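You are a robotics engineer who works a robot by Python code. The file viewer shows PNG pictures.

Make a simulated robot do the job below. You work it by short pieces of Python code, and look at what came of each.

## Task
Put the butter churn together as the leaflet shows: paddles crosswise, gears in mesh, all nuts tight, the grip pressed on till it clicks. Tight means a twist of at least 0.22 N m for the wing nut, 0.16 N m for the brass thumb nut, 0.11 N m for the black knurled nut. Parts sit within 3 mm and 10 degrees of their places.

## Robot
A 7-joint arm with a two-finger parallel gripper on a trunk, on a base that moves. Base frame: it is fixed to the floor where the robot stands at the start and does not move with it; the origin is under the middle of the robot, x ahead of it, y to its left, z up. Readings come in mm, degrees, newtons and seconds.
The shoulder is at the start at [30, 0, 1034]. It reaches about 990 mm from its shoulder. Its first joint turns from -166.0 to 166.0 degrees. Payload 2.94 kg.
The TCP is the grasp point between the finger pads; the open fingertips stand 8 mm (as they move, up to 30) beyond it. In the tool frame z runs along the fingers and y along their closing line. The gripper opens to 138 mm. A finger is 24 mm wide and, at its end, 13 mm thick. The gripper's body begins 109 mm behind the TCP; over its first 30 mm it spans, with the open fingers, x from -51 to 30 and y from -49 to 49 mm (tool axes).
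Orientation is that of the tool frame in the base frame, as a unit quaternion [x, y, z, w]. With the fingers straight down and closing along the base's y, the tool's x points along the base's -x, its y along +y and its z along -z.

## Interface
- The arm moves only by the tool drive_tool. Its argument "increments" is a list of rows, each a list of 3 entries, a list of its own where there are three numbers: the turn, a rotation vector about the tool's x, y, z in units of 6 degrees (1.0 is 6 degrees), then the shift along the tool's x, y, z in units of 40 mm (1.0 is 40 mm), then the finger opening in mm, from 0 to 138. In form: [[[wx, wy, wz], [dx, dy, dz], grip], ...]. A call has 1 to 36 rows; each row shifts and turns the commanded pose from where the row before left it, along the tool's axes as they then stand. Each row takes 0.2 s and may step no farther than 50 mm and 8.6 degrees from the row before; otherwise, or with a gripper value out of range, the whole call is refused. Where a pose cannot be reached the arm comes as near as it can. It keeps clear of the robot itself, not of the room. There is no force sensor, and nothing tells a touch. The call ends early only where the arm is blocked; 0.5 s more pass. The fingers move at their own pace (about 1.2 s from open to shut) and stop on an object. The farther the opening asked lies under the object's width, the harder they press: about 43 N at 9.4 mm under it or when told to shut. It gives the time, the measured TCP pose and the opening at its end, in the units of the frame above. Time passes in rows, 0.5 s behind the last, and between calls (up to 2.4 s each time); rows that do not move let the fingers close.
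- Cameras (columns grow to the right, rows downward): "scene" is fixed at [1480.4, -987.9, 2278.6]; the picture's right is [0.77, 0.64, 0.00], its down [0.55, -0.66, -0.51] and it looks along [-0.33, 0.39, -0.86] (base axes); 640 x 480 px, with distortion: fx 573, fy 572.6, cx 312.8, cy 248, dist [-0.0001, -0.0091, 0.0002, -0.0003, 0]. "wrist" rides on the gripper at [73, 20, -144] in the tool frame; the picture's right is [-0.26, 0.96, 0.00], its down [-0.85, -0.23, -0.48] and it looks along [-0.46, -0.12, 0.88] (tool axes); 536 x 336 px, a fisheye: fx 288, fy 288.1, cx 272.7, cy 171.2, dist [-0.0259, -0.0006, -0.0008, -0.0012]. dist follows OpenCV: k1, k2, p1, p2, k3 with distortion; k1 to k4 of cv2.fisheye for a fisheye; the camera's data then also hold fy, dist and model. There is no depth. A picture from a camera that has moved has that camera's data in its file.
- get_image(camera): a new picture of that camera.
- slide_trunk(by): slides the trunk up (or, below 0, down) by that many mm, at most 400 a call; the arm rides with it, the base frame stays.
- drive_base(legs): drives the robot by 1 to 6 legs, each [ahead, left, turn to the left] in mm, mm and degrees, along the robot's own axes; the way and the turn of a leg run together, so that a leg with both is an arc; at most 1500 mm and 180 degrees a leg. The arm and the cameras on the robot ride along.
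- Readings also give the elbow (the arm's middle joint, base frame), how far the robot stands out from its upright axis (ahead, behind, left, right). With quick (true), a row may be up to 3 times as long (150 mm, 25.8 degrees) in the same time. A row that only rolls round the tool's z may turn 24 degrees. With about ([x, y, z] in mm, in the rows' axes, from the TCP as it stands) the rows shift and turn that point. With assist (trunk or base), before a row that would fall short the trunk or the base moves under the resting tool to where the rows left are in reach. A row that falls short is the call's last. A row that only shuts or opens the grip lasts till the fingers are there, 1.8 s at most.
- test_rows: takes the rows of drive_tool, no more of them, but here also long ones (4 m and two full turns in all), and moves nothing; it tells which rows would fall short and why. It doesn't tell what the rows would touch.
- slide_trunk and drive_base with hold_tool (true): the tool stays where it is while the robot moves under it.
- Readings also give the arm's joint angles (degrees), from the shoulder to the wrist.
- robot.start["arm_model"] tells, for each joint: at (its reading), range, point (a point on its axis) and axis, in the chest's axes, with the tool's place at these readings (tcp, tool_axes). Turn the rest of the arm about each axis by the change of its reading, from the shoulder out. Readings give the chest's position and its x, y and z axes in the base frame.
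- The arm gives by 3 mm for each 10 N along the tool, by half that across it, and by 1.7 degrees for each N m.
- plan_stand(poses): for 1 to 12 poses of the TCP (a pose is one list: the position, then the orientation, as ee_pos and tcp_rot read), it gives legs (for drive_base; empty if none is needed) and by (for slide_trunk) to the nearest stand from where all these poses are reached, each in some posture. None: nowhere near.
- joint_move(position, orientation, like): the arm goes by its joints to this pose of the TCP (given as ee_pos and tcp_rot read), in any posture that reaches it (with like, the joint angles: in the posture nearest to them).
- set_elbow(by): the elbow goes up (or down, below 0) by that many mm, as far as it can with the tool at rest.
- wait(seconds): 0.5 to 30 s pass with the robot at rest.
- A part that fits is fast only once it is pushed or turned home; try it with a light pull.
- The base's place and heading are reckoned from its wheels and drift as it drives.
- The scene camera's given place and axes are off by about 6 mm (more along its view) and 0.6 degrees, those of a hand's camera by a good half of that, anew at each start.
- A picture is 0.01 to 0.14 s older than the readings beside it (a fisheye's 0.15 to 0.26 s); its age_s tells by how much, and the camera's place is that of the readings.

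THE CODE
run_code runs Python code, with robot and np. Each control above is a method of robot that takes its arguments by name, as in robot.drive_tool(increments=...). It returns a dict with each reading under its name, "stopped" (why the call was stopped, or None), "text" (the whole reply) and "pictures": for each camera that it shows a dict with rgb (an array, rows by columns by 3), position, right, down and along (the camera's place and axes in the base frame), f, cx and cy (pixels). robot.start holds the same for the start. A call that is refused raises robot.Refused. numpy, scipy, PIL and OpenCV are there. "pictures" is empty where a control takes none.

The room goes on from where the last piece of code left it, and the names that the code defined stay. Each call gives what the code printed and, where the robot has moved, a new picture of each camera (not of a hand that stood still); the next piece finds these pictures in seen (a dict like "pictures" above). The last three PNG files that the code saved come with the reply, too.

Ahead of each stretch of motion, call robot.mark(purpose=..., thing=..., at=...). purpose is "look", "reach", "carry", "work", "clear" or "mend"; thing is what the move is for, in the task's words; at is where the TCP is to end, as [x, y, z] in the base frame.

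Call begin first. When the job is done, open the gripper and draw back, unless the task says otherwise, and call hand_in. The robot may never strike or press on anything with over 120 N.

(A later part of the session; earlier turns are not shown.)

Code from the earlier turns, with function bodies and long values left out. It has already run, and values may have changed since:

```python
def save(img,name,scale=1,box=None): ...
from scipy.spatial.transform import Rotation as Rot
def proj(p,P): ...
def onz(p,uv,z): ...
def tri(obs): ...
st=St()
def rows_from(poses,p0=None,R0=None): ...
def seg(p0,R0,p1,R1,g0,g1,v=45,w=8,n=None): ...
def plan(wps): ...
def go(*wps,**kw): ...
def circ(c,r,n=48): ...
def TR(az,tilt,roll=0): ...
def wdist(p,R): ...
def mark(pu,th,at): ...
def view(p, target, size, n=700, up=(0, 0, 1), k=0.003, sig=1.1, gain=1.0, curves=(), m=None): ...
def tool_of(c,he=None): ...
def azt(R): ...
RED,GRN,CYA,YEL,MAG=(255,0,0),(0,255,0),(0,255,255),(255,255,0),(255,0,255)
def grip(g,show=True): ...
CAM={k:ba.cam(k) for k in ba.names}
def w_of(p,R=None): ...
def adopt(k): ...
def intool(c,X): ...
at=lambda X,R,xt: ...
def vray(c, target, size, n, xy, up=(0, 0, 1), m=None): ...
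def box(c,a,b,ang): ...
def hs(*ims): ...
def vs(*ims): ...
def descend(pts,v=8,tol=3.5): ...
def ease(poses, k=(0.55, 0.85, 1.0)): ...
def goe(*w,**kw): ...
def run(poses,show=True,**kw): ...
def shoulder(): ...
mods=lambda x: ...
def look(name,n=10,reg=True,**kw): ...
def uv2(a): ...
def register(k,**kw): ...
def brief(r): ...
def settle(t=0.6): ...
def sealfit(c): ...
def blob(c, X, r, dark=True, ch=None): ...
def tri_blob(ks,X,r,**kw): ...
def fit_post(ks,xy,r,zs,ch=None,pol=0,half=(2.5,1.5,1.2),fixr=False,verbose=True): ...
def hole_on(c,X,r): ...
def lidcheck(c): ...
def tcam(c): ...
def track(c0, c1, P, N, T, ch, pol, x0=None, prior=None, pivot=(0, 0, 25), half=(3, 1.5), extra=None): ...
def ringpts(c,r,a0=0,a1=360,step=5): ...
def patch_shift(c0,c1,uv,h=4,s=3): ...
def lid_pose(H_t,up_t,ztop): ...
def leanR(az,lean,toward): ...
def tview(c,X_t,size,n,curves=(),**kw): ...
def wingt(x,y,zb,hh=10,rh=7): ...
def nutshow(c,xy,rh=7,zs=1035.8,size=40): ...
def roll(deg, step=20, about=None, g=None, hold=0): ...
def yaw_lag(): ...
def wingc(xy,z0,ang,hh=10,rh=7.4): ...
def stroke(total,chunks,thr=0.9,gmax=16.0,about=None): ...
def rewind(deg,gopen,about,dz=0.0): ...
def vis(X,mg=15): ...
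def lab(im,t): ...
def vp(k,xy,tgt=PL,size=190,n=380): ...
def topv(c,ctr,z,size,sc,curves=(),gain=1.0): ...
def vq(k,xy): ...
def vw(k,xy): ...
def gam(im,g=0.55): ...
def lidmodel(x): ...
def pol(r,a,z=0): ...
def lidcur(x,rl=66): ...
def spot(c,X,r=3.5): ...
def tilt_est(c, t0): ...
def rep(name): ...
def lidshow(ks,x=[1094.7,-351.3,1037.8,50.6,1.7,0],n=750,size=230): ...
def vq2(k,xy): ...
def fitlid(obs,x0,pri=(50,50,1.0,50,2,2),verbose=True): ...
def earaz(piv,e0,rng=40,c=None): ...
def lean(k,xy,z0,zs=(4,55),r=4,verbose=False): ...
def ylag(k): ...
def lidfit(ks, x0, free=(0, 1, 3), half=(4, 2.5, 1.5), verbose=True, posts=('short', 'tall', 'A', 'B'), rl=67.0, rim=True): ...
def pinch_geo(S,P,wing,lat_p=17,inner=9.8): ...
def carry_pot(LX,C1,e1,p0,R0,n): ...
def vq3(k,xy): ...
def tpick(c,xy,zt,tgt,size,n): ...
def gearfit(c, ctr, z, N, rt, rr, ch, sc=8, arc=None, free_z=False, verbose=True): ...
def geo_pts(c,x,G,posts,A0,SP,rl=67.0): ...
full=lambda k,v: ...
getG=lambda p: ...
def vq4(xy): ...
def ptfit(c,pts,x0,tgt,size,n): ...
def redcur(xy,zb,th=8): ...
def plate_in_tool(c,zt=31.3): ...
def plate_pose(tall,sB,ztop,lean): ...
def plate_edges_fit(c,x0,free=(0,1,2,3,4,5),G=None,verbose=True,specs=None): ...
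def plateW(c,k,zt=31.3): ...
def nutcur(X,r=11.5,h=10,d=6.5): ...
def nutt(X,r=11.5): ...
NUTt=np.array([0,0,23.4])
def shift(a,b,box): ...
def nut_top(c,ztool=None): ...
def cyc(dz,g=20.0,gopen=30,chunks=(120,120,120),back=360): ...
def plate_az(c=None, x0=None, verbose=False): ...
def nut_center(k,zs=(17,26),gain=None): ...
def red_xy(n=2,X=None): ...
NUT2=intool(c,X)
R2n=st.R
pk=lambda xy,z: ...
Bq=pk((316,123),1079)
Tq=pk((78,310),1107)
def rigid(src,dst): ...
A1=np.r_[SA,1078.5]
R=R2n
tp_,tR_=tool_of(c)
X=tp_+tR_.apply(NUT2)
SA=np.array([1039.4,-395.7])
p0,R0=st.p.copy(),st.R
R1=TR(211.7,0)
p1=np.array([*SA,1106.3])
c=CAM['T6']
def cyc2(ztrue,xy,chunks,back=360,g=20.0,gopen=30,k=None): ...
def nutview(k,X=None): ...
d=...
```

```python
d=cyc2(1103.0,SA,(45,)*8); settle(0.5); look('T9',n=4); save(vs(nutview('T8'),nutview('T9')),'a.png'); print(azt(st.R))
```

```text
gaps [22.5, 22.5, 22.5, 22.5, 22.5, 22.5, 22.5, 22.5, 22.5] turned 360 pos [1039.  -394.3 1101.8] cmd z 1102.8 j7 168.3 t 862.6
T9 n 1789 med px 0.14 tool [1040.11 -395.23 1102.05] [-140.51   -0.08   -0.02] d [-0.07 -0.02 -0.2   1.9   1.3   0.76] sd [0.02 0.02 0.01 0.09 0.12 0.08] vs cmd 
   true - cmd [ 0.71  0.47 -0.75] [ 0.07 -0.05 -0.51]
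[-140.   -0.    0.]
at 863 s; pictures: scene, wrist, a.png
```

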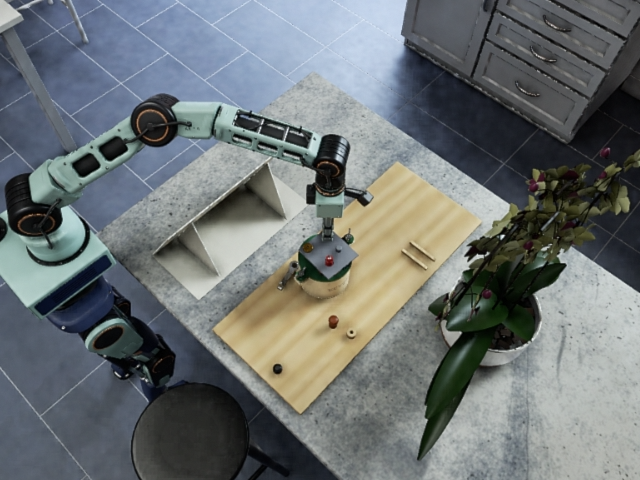

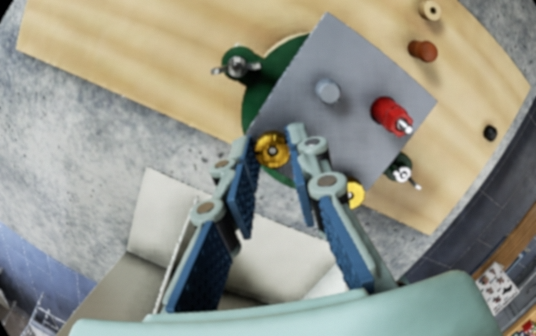

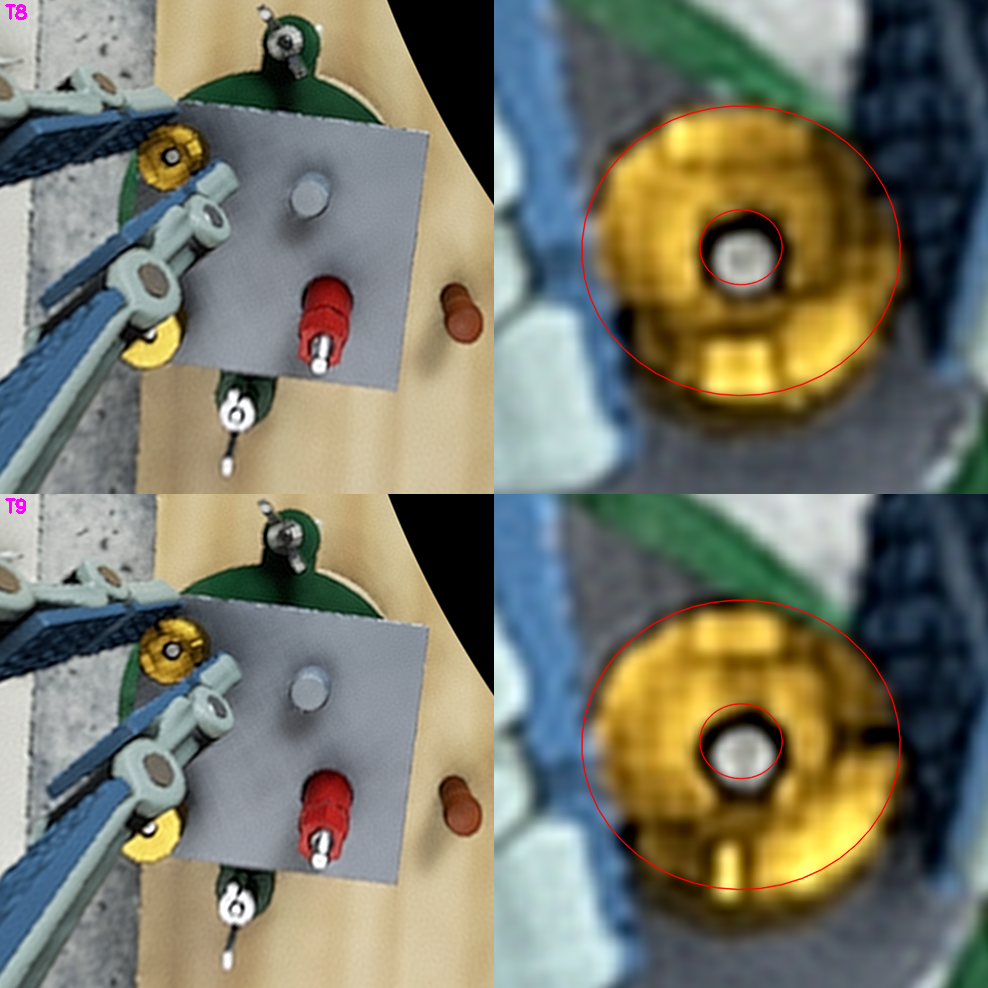

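```python
d=cyc2(1102.8,SA,(27,27,27,27,27,27,27,27),back=216); settle(0.5); look('T10',n=4); save(vs(nutview('T9'),nutview('T10')),'a.png'); print(azt(st.R),yaw_lag())
```

```text
gaps [23.5, 23.8, 22.1, 24.0] turned 81 pos [1038.2 -394.3 1102.1] cmd z 1102.0 j7 41.3 t 869.3
T10 n 975 med px 0.19 tool [1039.81 -393.73 1102.2 ] [-5.42  0.24  0.19] d [-0.03 -0.06 -0.38 -0.83  1.93  0.94] sd [0.02 0.03 0.02 0.14 0.16 0.16] vs cmd 
   true - cmd [0.41 1.97 0.2 ] [ 0.17 -0.26 -0.42]
[-5.  0.  0.] (np.float64(-0.043411792992108185), np.float64(-0.02353998944338932))
at 870 s; pictures: scene, wrist, a.png
```

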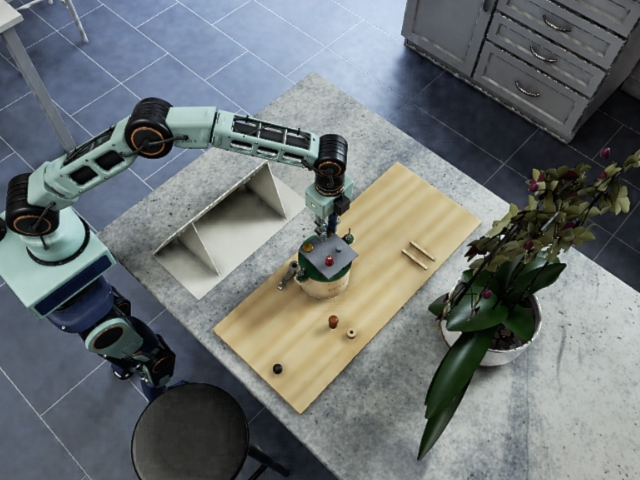

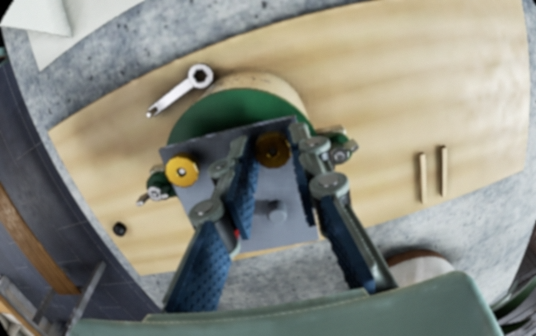

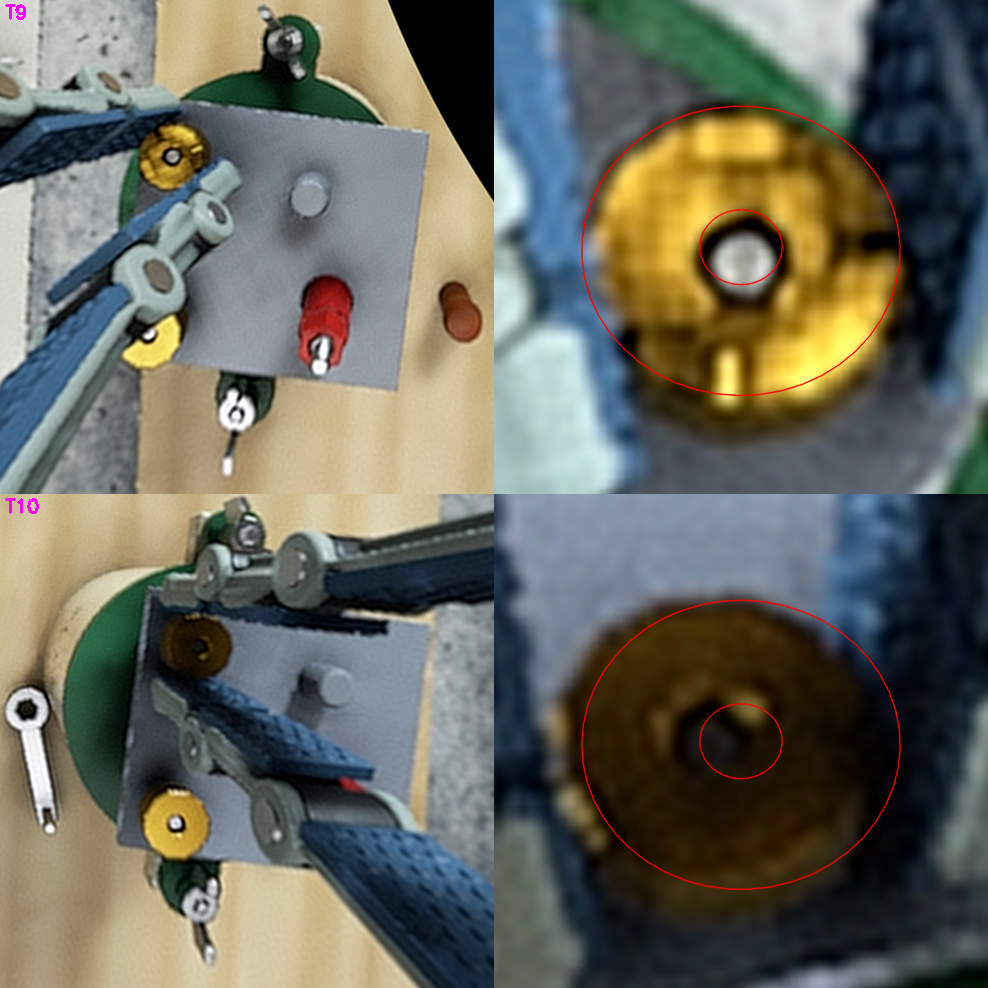

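```python
adopt('T10'); p=np.array([1039.6,-393.8,1104.6])
run([(st.p,st.R,28)],False); go(dict(p=p,g=28),show=False); l0=yaw_lag(); print('free',np.round(l0,2)); grip(0); print(w_of(st.mp))
go(dict(p=p+[0,0,-4]),show=False); print(w_of(st.mp),st.gap,np.round(yaw_lag(),2))
r0,a0=red_xy(X=[1096,-453,1088]); print(r0,a0); done=0
for i in range(10):
    roll(6,3); done+=6; r1,a1=red_xy(X=[1096,-453,1088]); print(done,'gap',st.gap,'lag',np.round(yaw_lag(),2),'z %.1f'%w_of(st.mp)[2],'tube moved',np.round(r1-r0,1),round(a1))
    if np.linalg.norm(r1-r0)>2.0: break
settle(0.5); look('T11',n=4); save(vs(nutview('T10'),nutview('T11')),'a.png')
```

```text
free [0.46 0.4 ]
t 872.3 pos [1038.7 -394.4 1105.4] err [-0.9 -0.6  0.8] rot err [0.05 0.02 0.4 ] gap 24.4 J [33.8, 51.8, -19.1, 54.3, 15.3, 75.6, 41.3] stop None
[1038.72 -394.39 1105.4 ]
[1038.72 -394.39 1105.4 ] 24.4 [0.46 0.4 ]
[1100.1  -458.73] 31.723405838012695
6 gap 24.4 lag [0.82 0.89] z 1105.1 tube moved [ 0.  -0.1] 32
12 gap 23.2 lag [0.25 0.19] z 1102.9 tube moved [-0.  -0.2] 32
18 gap 22.9 lag [0.28 0.26] z 1102.5 tube moved [-0.1 -0.2] 31
24 gap 22.1 lag [0.91 0.73] z 1103.5 tube moved [ 0.  -0.2] 31
30 gap 22.6 lag [0.89 0.78] z 1103.5 tube moved [0.1 0. ] 33
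36 gap 22.6 lag [1.13 0.98] z 1103.4 tube moved [-0.2 -0.1] 32
42 gap 22.6 lag [1.6  1.53] z 1103.3 tube moved [-0.2 -0.2] 32
48 gap 22.6 lag [1.33 1.28] z 1103.2 tube moved [-0.3 -0.4] 32
54 gap 23.3 lag [1.24 1.18] z 1103.1 tube moved [-0.2 -0.3] 32
60 gap 23.5 lag [1.24 1.32] z 1102.5 tube moved [-0.3 -0.1] 32
T11 n 1321 med px 0.14 tool [1039.89 -394.68 1102.41] [-64.57  -0.36   0.22] d [-0.13 -0.09 -0.15  0.64  1.26  1.84] sd [0.03 0.02 0.01 0.13 0.14 0.12] vs cmd 
   true - cmd [ 0.29 -0.88  1.81] [0.25 0.21 0.86]
at 880 s; pictures: scene, wrist, a.png
```

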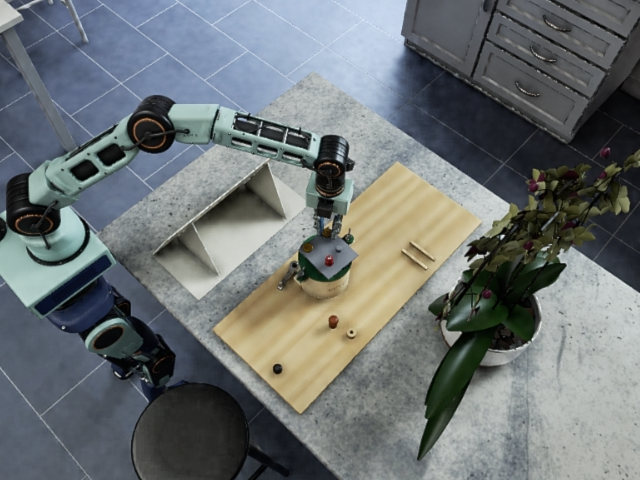

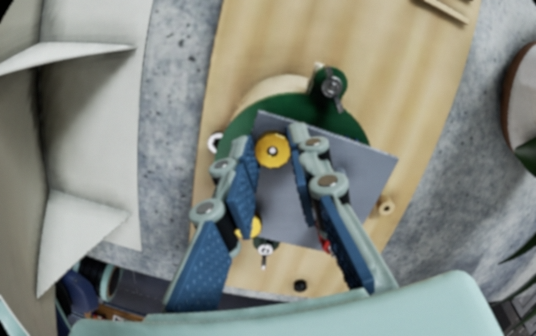

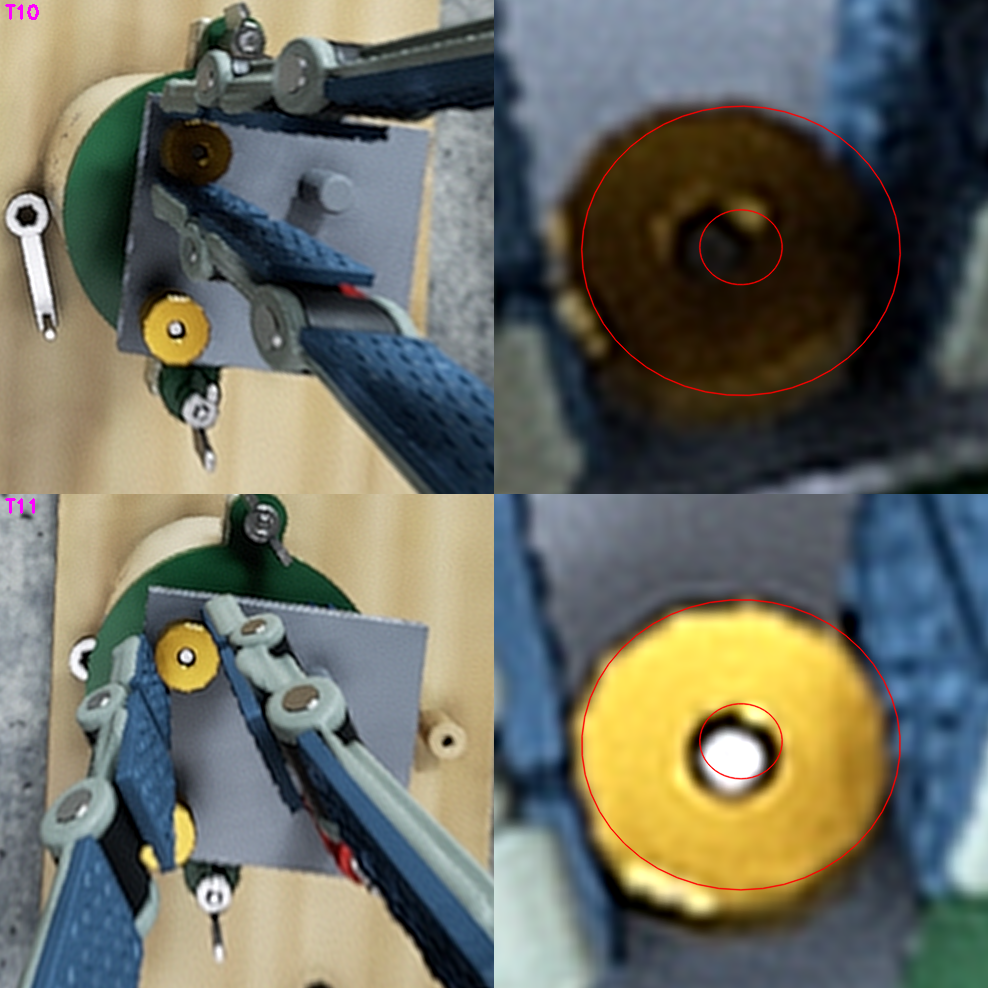

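```python
CR=np.array([995,-493,935.]); vv=vis(CR); print([(d,k,e) for d,k,uv,e in vv if k[0]!='S'][:70])
ks=['T10','P1','K18','L1','O1','M1']
save(vs(hs(*[lab(view(CAM[k],CR,120,500,gain=1.0),k) for k in ks[:3]]),hs(*[lab(view(CAM[k],CR,120,500),k) for k in ks[3:]])),'a.png')
```

```text
[(209, 'K2', 58), (230, 'K1', 61), (247, 'H2', 42), (259, 'O1', 49), (264, 'N1', 46), (270, 'H1', 47), (271, 'H3', 46), (277, 'P1', 52), (279, 'K18', 85), (279, 'K19', 85), (279, 'K20', 85), (281, 'L6', 81), (283, 'K10', 81), (286, 'K11', 77), (286, 'L5', 77), (287, 'K21', 76), (289, 'R2', 36), (290, 'B2', 28), (290, 'K22', 74), (295, 'R1', 38), (298, 'K9', 71), (301, 'K8', 71), (302, 'K7', 71), (302, 'Q3', 35), (303, 'K6', 71), (303, 'L2', 67), (303, 'L3', 67), (303, 'L4', 67), (304, 'K5', 71), (306, 'K14', 66), (306, 'M1', 39), (307, 'K17', 65), (308, 'K15', 65), (309, 'K4', 72), (310, 'K16', 66), (313, 'Q2', 37), (316, 'B1', 37), (321, 'T2', 35), (322, 'N5', 60), (324, 'L1', 68), (325, 'N4', 60), (326, 'K12', 59), (326, 'K13', 59), (327, 'R11', 71), (328, 'R12', 72), (330, 'I2', 33), (331, 'K3', 73), (332, 'N3', 60), (333, 'R10', 69), (335, 'R9', 68), (336, 'R8', 69), (336, 'T1', 38), (337, 'Q7', 66), (337, 'R7', 69), (337, 'T10', 68), (339, 'R6', 69), (343, 'N2', 63), (345, 'L8', 54), (345, 'R5', 69), (351, 'Q1', 65), (352, 'Q6', 67), (354, 'T5', 69), (356, 'T6', 62), (356, 'T9', 61), (358, 'T11', 61), (358, 'T8', 61), (359, 'T7', 61), (361, 'T4', 69), (365, 'L7', 56), (367, 'Q5', 69)]
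at 880 s; pictures: a.png
```

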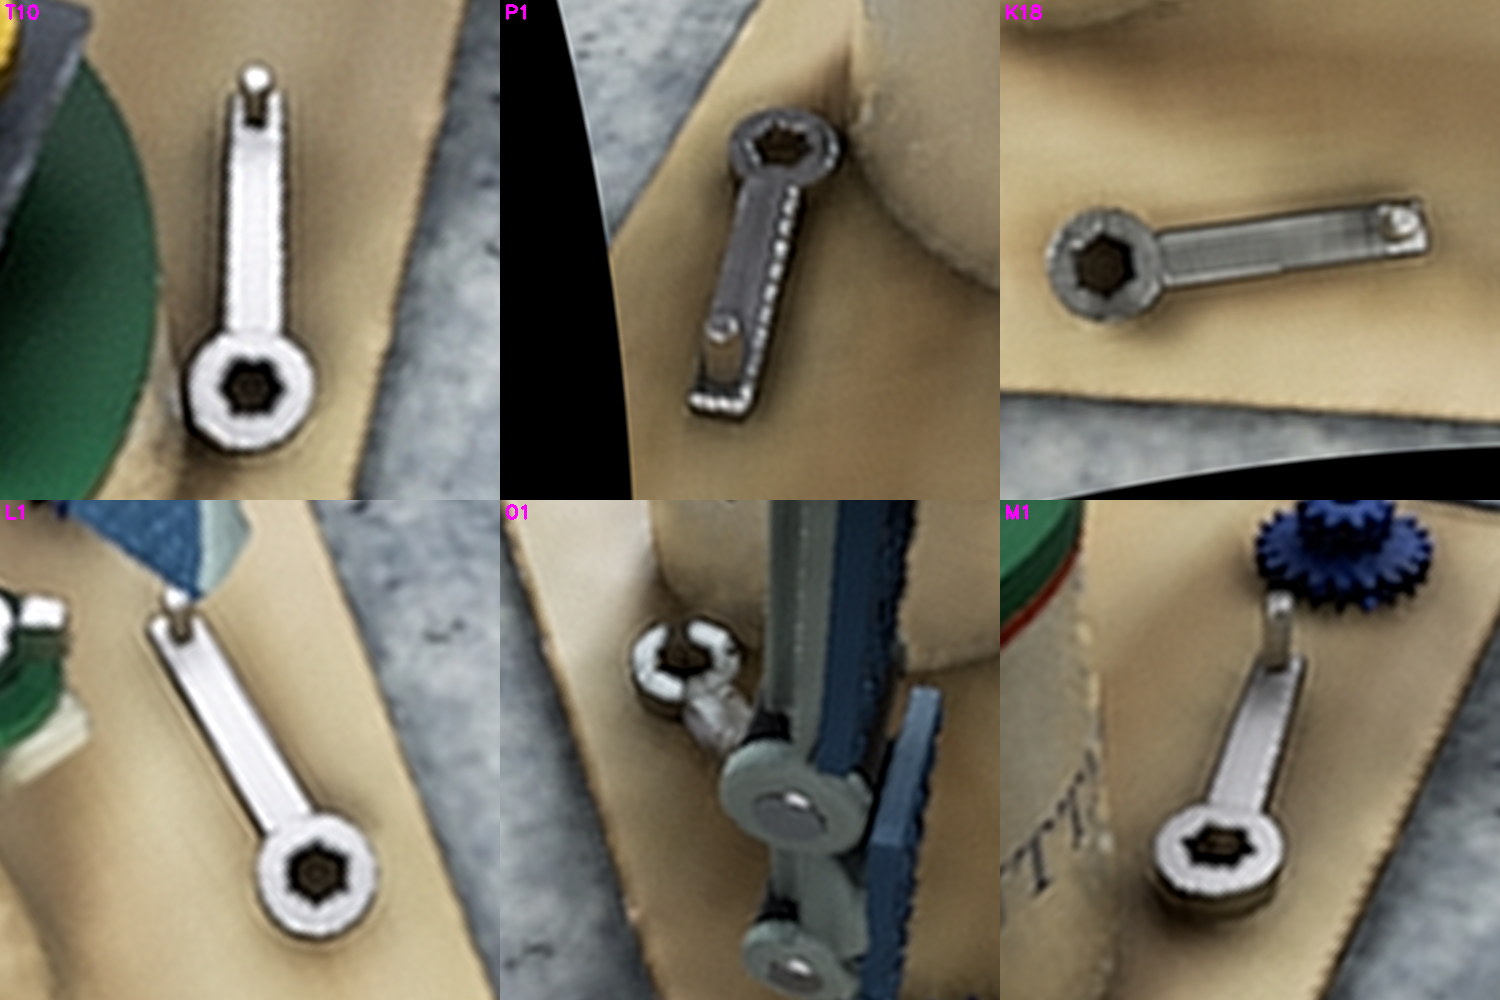

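```python
V=lambda k,xy: vp(k,xy,CR,120,500)
RING,e=tri([V('T10',(250,388)),V('P1',(283,146)),V('K18',(104,264)),V('M1',(218,348)),V('L1',(317,373))]); print(RING,e)
PINT,e=tri([V('T10',(256,78)),V('P1',(222,328)),V('K18',(398,222)),V('M1',(280,103))]); print(PINT,e)
print(np.linalg.norm((RING-PINT)[:2]),np.degrees(np.arctan2(*(RING-PINT)[[1,0]])))
def crankcur(ring,pin,zb=926.8,hr=10,ha=6,rp=4):
    a=np.degrees(np.arctan2(*(np.array(pin)-ring)[[1,0]])); r=np.r_[ring[:2],zb+hr]; L=np.linalg.norm((np.array(pin)-ring)[:2])
    hexa=np.array([r+pol(8,a+30+60*i) for i in range(7)])
    return [(circ(r,14),RED),(circ(r-[0,0,hr],14),YEL),(hexa,RED),(circ(pin,rp),CYA),(circ([*pin[:2],zb+ha],rp),CYA),(box(np.r_[ring[:2],zb+ha]+pol((L+7+13)/2,a),L+7-13,13,a),GRN)]
cur=crankcur(RING,PINT)
ks=['P1','M1','B2','N1','H2','Q3']
save(vs(hs(*[lab(view(CAM[k],CR,110,520,gain=1.3,curves=cur),k) for k in ks[:3]]),hs(*[lab(view(CAM[k],CR,110,520,gain=1.3,curves=cur),k) for k in ks[3:]])),'a.png')
```

```text
[ 990.15 -458.6   935.03] [array([1.4, 1.7]), array([ 0.2, -1.5]), array([-0.3, -0.8]), array([0.1, 0.1]), array([-0.3, -0.2])]
[1000.58 -527.74  953.99] [array([ 0.5, -0.7]), array([ 0.9, -0.9]), array([-1.8,  0.1]), array([0.9, 0.7])]
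69.91885723388246 98.57586881081872
at 880 s; pictures: a.png
```

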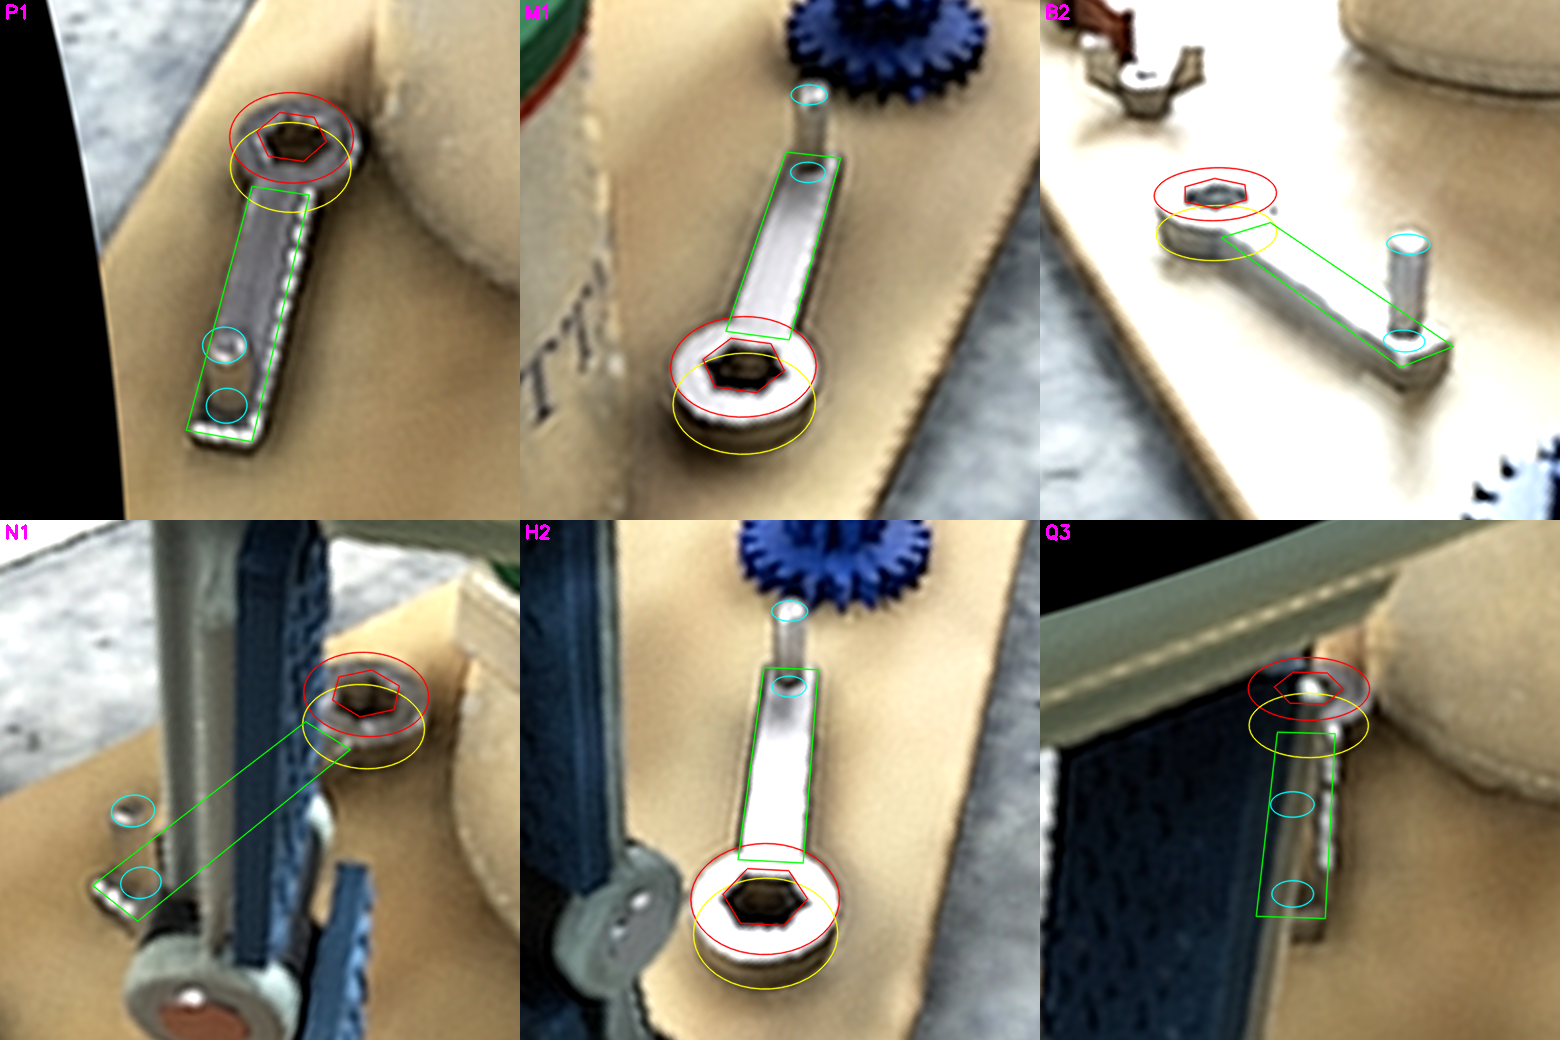

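```python
adopt('T11'); p0,R0=st.p.copy(),st.R; az0=azt(R0)[0]
PINT=np.array([1000.7,-527.7,954.0]); RING=np.array([990.3,-458.4,935.5])
Rc=leanR(188.5,8,8.5); pkc=at([*PINT[:2],945.3],Rc,[0,0,21]); print(pkc)
mark('clear','brass thumb nut',p0+[0,0,35])
run([(p0+[0,0,2],R0,32),(p0+[0,0,20],R0,32)],show=False)
mark('reach','crank',pkc)
from scipy.interpolate import PchipInterpolator as PI
def curve(keys,n,g):
    # keys: (s,[x,y,z],az,lean,toward); a smooth path in n rows
    s=np.array([k[0] for k in keys],float); P=PI(s,np.array([[*k[1],k[2],k[3],k[4]] for k in keys],float)); out=[]
    for t in np.linspace(s[0],s[-1],n+1)[1:]:
        v=P(t); out.append((v[:3],leanR(v[3],v[4],v[5]),g))
    return out
def maxstep(po):
    p,R=st.p,st.R; d=[];a=[]
    for q,S,g in po: d.append(np.linalg.norm(q-p)); a.append(np.degrees((R.inv()*S).magnitude())); p,R=q,S
    return round(max(d),1),round(max(a),2)
def testp(po):
    if len(po)>36: po=[po[int(i)] for i in np.linspace(0,len(po)-1,36)]
    t=robot.test_rows(increments=rows_from(po))['text']; print(t); return 'every row' in t
po=curve([(0,st.p,az0,0,8.5),(0.12,[1037,-400,1143],az0+30,0,8.5),(0.5,[1008,-475,1146],az0+126,0,8.5),(0.8,[992,-526,1125],az0+202,5,8.5),(1,[990,-529,1070],188.5,8,8.5)],31,22)
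po+=seg(po[-1][0],Rc,pkc+[0,0,26],Rc,22,22,v=30); po=ease(po); print(maxstep(po),len(po))
if testp(po):
    run(po); settle(0.6); look('U1',n=6); c=CAM['U1']
    save(view(c,[997,-495,940],120,900,gain=1.2,curves=crankcur(RING,PINT,hr=8.7,ha=7.2,rp=3.75)),'a.png')
```

```text
[ 997.81 -528.13  966.1 ]
(np.float64(26.1), np.float64(8.27)) 36
every row is in reach
t 888.8 pos [ 996.1 -528.1  990.3] err [-1.7  0.  -1.8] rot err [-0.21 -0.06 -0.56] gap 21.8 J [57.1, 36.9, 12.3, 102.8, -20.2, 35.6, -133.8] stop None
U1 n 703 med px 0.17 tool [ 994.56 -528.73  990.69] [-172.22   -8.11    0.31] d [-0.07  0.05 -0.27 -0.36  0.03  0.35] sd [0.03 0.05 0.02 0.19 0.19 0.18] vs cmd 
   true - cmd [-3.25 -0.59 -1.41] [-0.29 -0.15 -0.72]
at 889 s; pictures: scene, wrist, a.png
```

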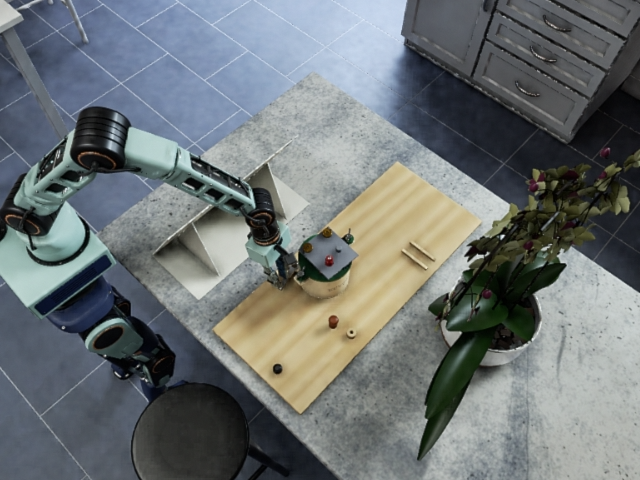

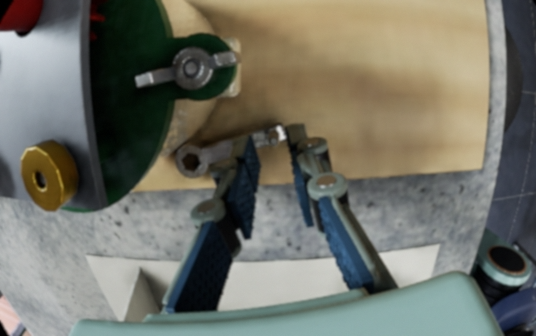

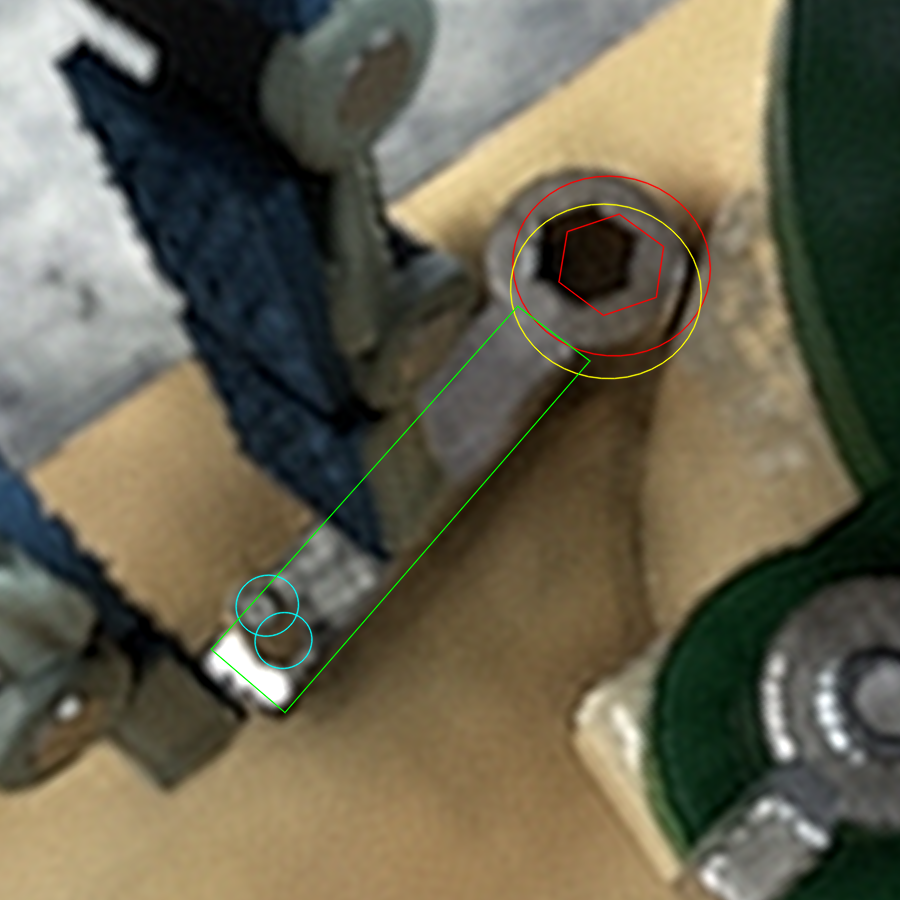

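```python
c=CAM['U1']; tg=[997,-495,940]
R1_=hole_on(c,onz(c,vray(c,tg,120,900,(587,256)),935.5),7); print(R1_)
a=view(c,PINT-[0,0,8],36,600,gain=1.5,curves=[(circ(PINT,3.75),CYA),(circ(PINT-[0,0,20],3.75),CYA)])
b=view(c,[1031.4,-459.2,1074],50,600,gain=1.5,curves=[(circ([1031.4,-459.2,1080],11.6),RED),(circ([1031.4,-459.2,1070],11.6),CYA)])
d=view(c,[1055,-511,1046],60,600,gain=1.5)
save(vs(hs(a,b),hs(d,view(c,R1_,44,600,gain=1.5,curves=crankcur(R1_,PINT,hr=8.7,ha=7.2,rp=3.75)))),'a.png')
```

```text
[ 986.9  -460.23  935.5 ]
at 889 s; pictures: a.png
```

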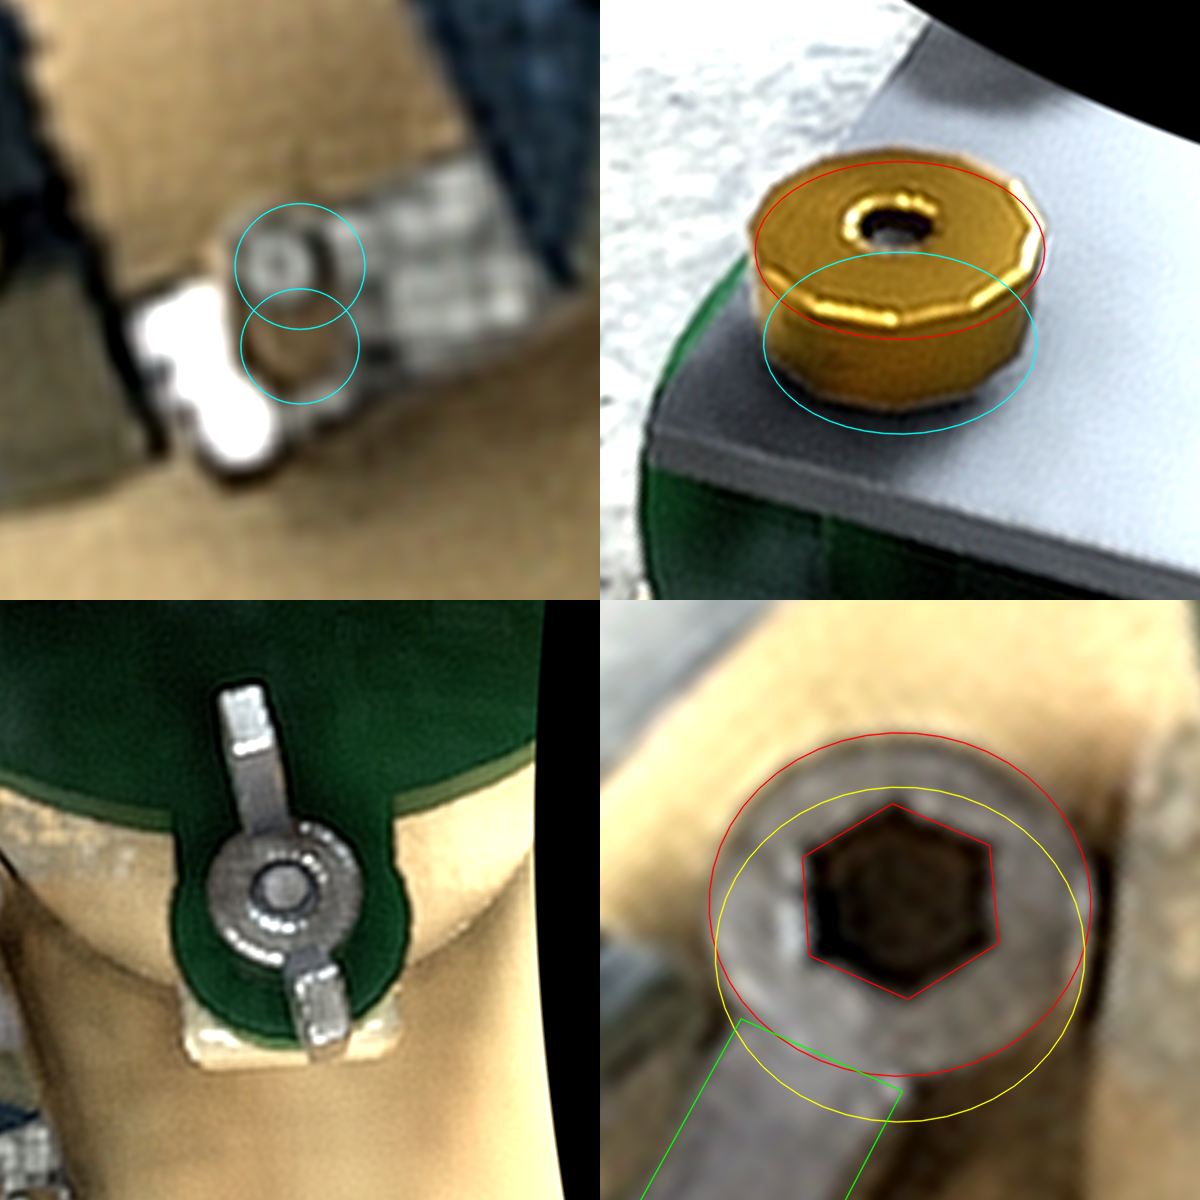

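```python
adopt('U1'); PINT=np.array([1000.4,-528.9,954.0]); RING=R1_
Rc=leanR(191.1,8,11.1); pkc=at([*PINT[:2],945.3],Rc,[0,0,21])
goe(dict(p=pkc+[0,0,14],R=Rc,g=20,n=1),dict(p=pkc,g=18,v=8)); grip(0); settle(0.5); look('U2',n=6); c=CAM['U2']
Rg=hole_on(c,RING,7); RINGt=intool(c,Rg); tp_,tR_=tool_of(c); upc=tR_.inv().apply([0,0,1]); print(Rg,RINGt,tp_+tR_.apply([0,0,21]))
save(view(c,[995,-495,940],120,900,gain=1.3,curves=crankcur(Rg,PINT,hr=8.7,ha=7.2,rp=3.75)),'a.png')
```

```text
t 890.9 pos [ 998.4 -529.5  966.3] err [ 0.9 -0.1  0.2] rot err [ 0.13  0.18 -0.14] gap 17.7 J [58.0, 39.9, 12.7, 102.6, -21.4, 32.7, -136.3] stop None
t 891.6 pos [ 998.3 -529.5  966.3] err [ 0.8 -0.1  0.2] rot err [0.13 0.06 0.09] gap 8.0 J [58.1, 39.9, 12.8, 102.7, -21.5, 32.7, -136.6] stop None
U2 n 355 med px 0.17 tool [ 997.83 -528.37  965.91] [-168.85   -7.76   -0.08] d [-0.17  0.24 -0.25 -0.21  0.13  0.11] sd [0.05 0.09 0.03 0.25 0.28 0.26] vs cmd 
   true - cmd [ 0.3   1.1  -0.18] [0.03 0.25 0.05]
[ 987.02 -459.14  935.5 ] [ -1.36 -69.96  30.61] [1000.61 -527.79  945.11]
at 892 s; pictures: scene, wrist, a.png
```

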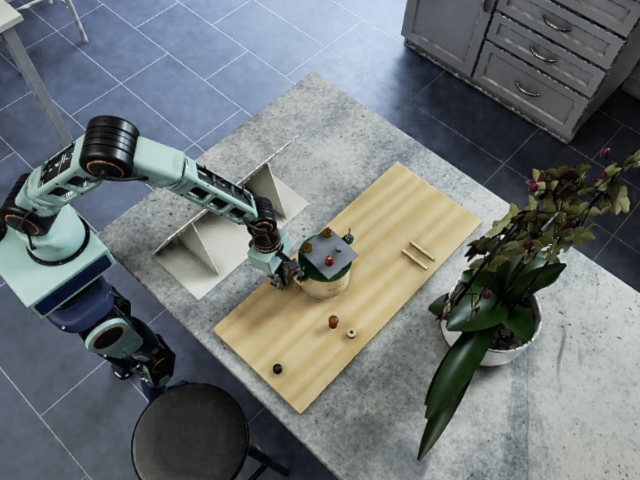

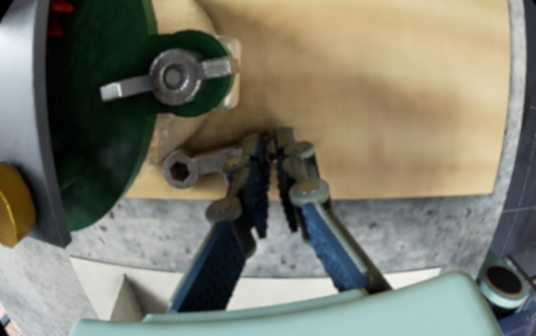

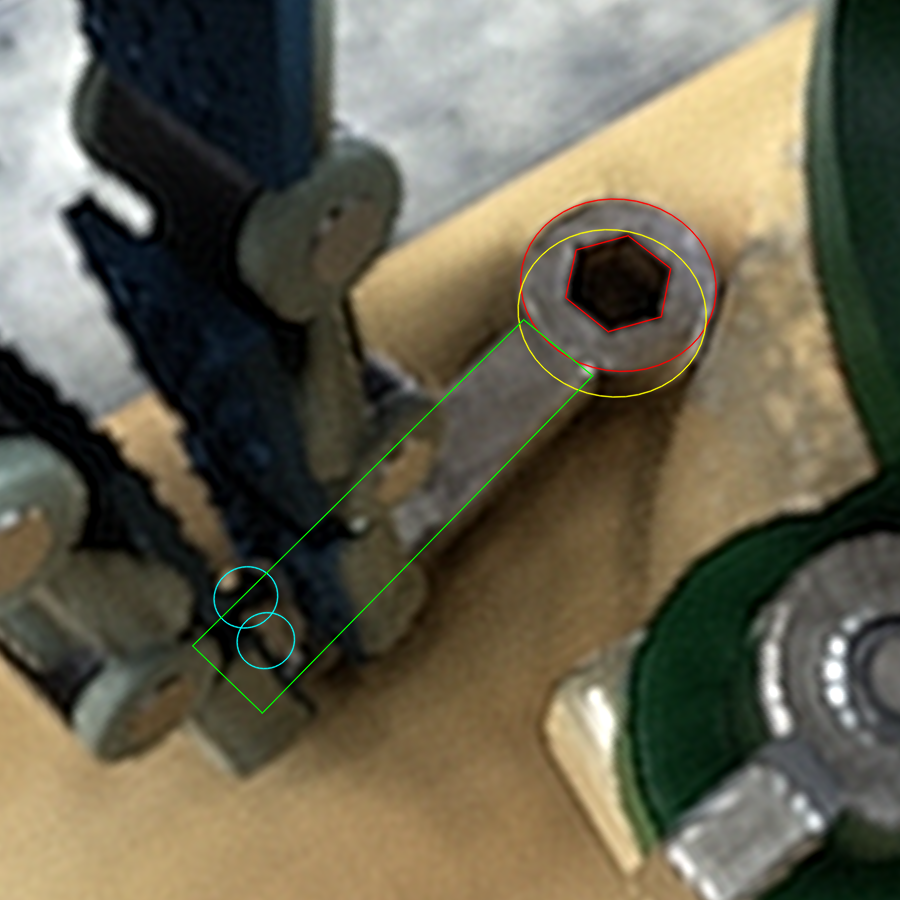

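```python
def hexc(X,r,a): return np.array([np.array(X)+pol(r,a+60*i) for i in range(7)])
ims=[]
for k in ('T3','T4','T5','T6','T9'):
    ims.append(lab(topv(CAM[k],[1095.2,-453.8],1095,28,12,gain=1.3),k))
save(hs(*ims),'a.png')
```

```text
at 892 s; pictures: a.png
```

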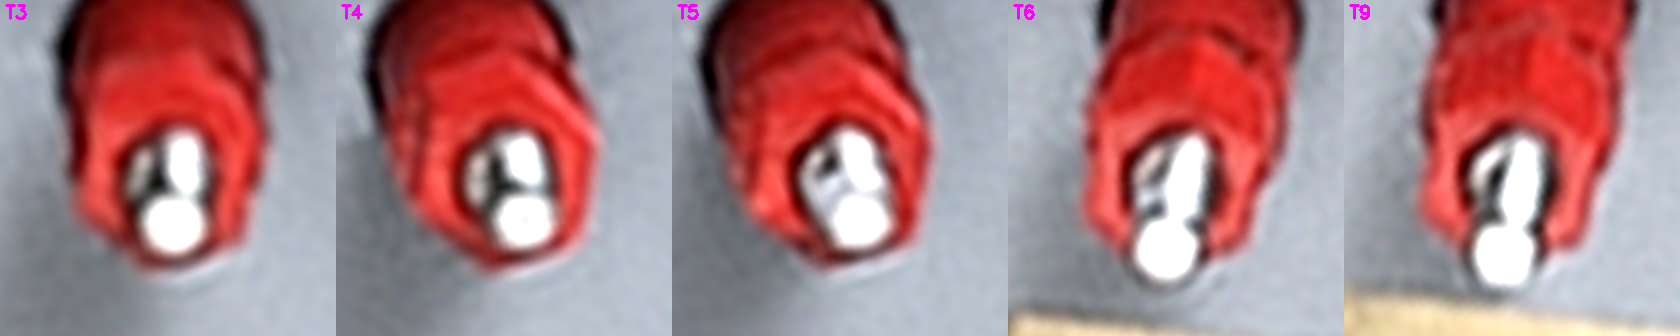

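```python
adopt('U2'); Rc0=st.R; TP=np.array([1095.2,-453.8])
dirc=np.degrees(np.arctan2(*(Rc0.apply(np.array([0,0,21])-RINGt))[[1,0]]))%360; print('ring->pin',dirc,azt(Rc0))
def crank_pose(d,xy,ztop): 
    R=Rot.from_euler('z',d-dirc,degrees=True)*Rc0; return at([*xy,ztop],R,RINGt),R
pf,Rf=crank_pose(171,TP,1093); mark('carry','crank',pf); print(pf,azt(Rf),wdist(pf+[0,0,30],Rf))
p0=st.p.copy(); Z=lambda d: Rot.from_euler('z',d,degrees=True)*Rc0
ph=pf+[0,0,30]
po=plan([dict(p=p0+[-4,-1,4],n=1),dict(p=p0+[-15,-4,25],n=1),dict(p=p0+[-17,-5,150])])
ks=[(0,po[-1][0],0),(0.3,[988,-518,1150],-22),(0.65,[1008,-480,1158],-52),(1,ph,171+30-dirc)]
P=PI([k[0] for k in ks],np.array([[*k[1],k[2]] for k in ks],float))
for t in np.linspace(0,1,12)[1:]: v=P(t); po.append((v[:3],Z(v[3]),0))
po=ease(po); print(maxstep(po))
for q,S,g in po: print(np.round(q+S.apply(RINGt),0),end='')
if testp(po):
    run(po); settle(0.6); look('U3',n=6); c=CAM['U3']
    save(hs(topv(c,TP,1095,40,15,gain=1.3,curves=[(hexc([*TP,0],7.8,21),CYA)]),tview(c,RINGt,44,600,gain=1.2,curves=[([RINGt],RED)])),'a.png')
```

```text
ring->pin 281.1949693290085 [-168.85   -7.76   -0.08]
[1026.5  -440.05 1123.41] [80.96 -7.76 -0.08] 664.3710711462908
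(np.float64(41.7), np.float64(8.01))
[ 983. -460.  940.][ 972. -463.  960.][ 971. -463. 1002.][ 971. -464. 1044.][ 970. -464. 1086.][ 979. -460. 1099.][ 989. -456. 1111.][1000. -451. 1118.][1013. -446. 1122.][1027. -440. 1125.][1041. -434. 1127.][1054. -429. 1128.][1065. -426. 1127.][1076. -423. 1127.][1085. -420. 1125.][1089. -419. 1124.][1092. -418. 1123.][1093. -418. 1123.]every row is in reach
t 896.0 pos [1026.9 -441.6 1152. ] err [ 0.4 -1.5 -1.4] rot err [0.46 0.13 0.11] gap 8.0 J [42.9, 43.4, 2.2, 59.9, -8.6, 79.6, -64.6] stop None
U3 n 1473 med px 0.17 tool [1025.98 -439.31 1153.48] [110.94  -7.5   -0.21] d [ 0.01  0.06 -0.3   0.28  1.08  0.49] sd [0.02 0.02 0.01 0.13 0.11 0.1 ] vs cmd 
   true - cmd [-0.53  0.73  0.07] [ 0.29 -0.03 -0.02]
at 897 s; pictures: scene, wrist, a.png
```

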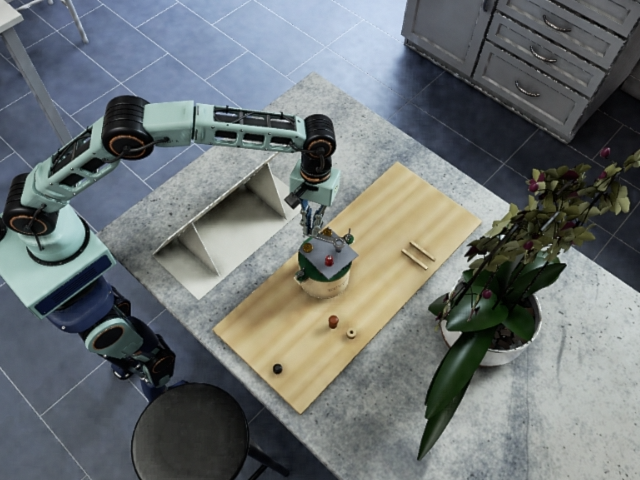

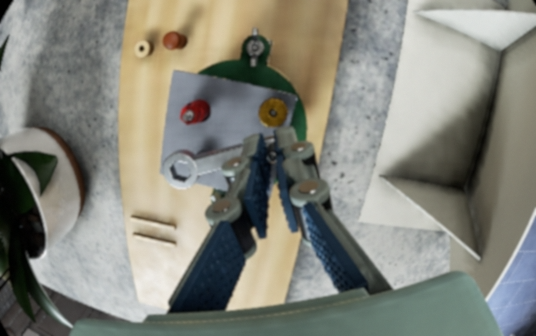

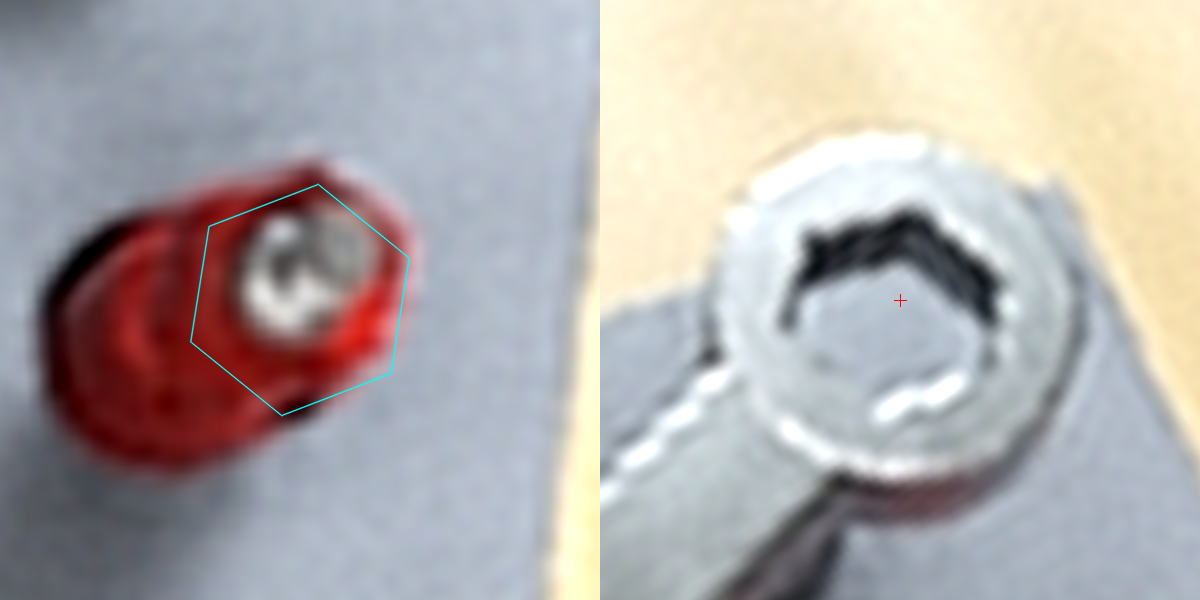

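```python
c=CAM['U3']; tp_,tR_=tool_of(c); Xr=tp_+tR_.apply(RINGt); print(Xr)
xx=fit_post(['U3'],[1095.2,-452.5],3.0,np.arange(1098,1104.1,1),fixr=True)
tip=onz(c,proj(c,[1095.2+(340-299.5)/15,-453.8-(245-299.5)/15,1095])[0],1107); print('tip',tip)
Xt,e=tri([(c,proj(c,tip)[0]),(CAM['T4'],proj(CAM['T4'],Tq)[0])]); print(Xt,e)
a=topv(c,Xr[:2],Xr[2],44,15,gain=1.0,curves=[(circ(Xr,14),RED),(hexc(Xr,8,171+30+30),RED)])
c2=CAM['U2']; b=topv(c2,Rg[:2],Rg[2],44,15,gain=1.8,curves=[(circ(Rg,14),RED),(hexc(Rg,8,dirc+30),RED)])
save(hs(a,b),'a.png')
```

```text
[1092.37 -416.74 1123.21]
post [1076.41 -464.21    3.  ] n 12 res 0.20
tip [1093.8  -452.82 1107.  ]
[1094.31 -453.21 1107.71] [array([-0.9, -0.4]), array([-0.8,  0.9])]
at 897 s; pictures: a.png
```

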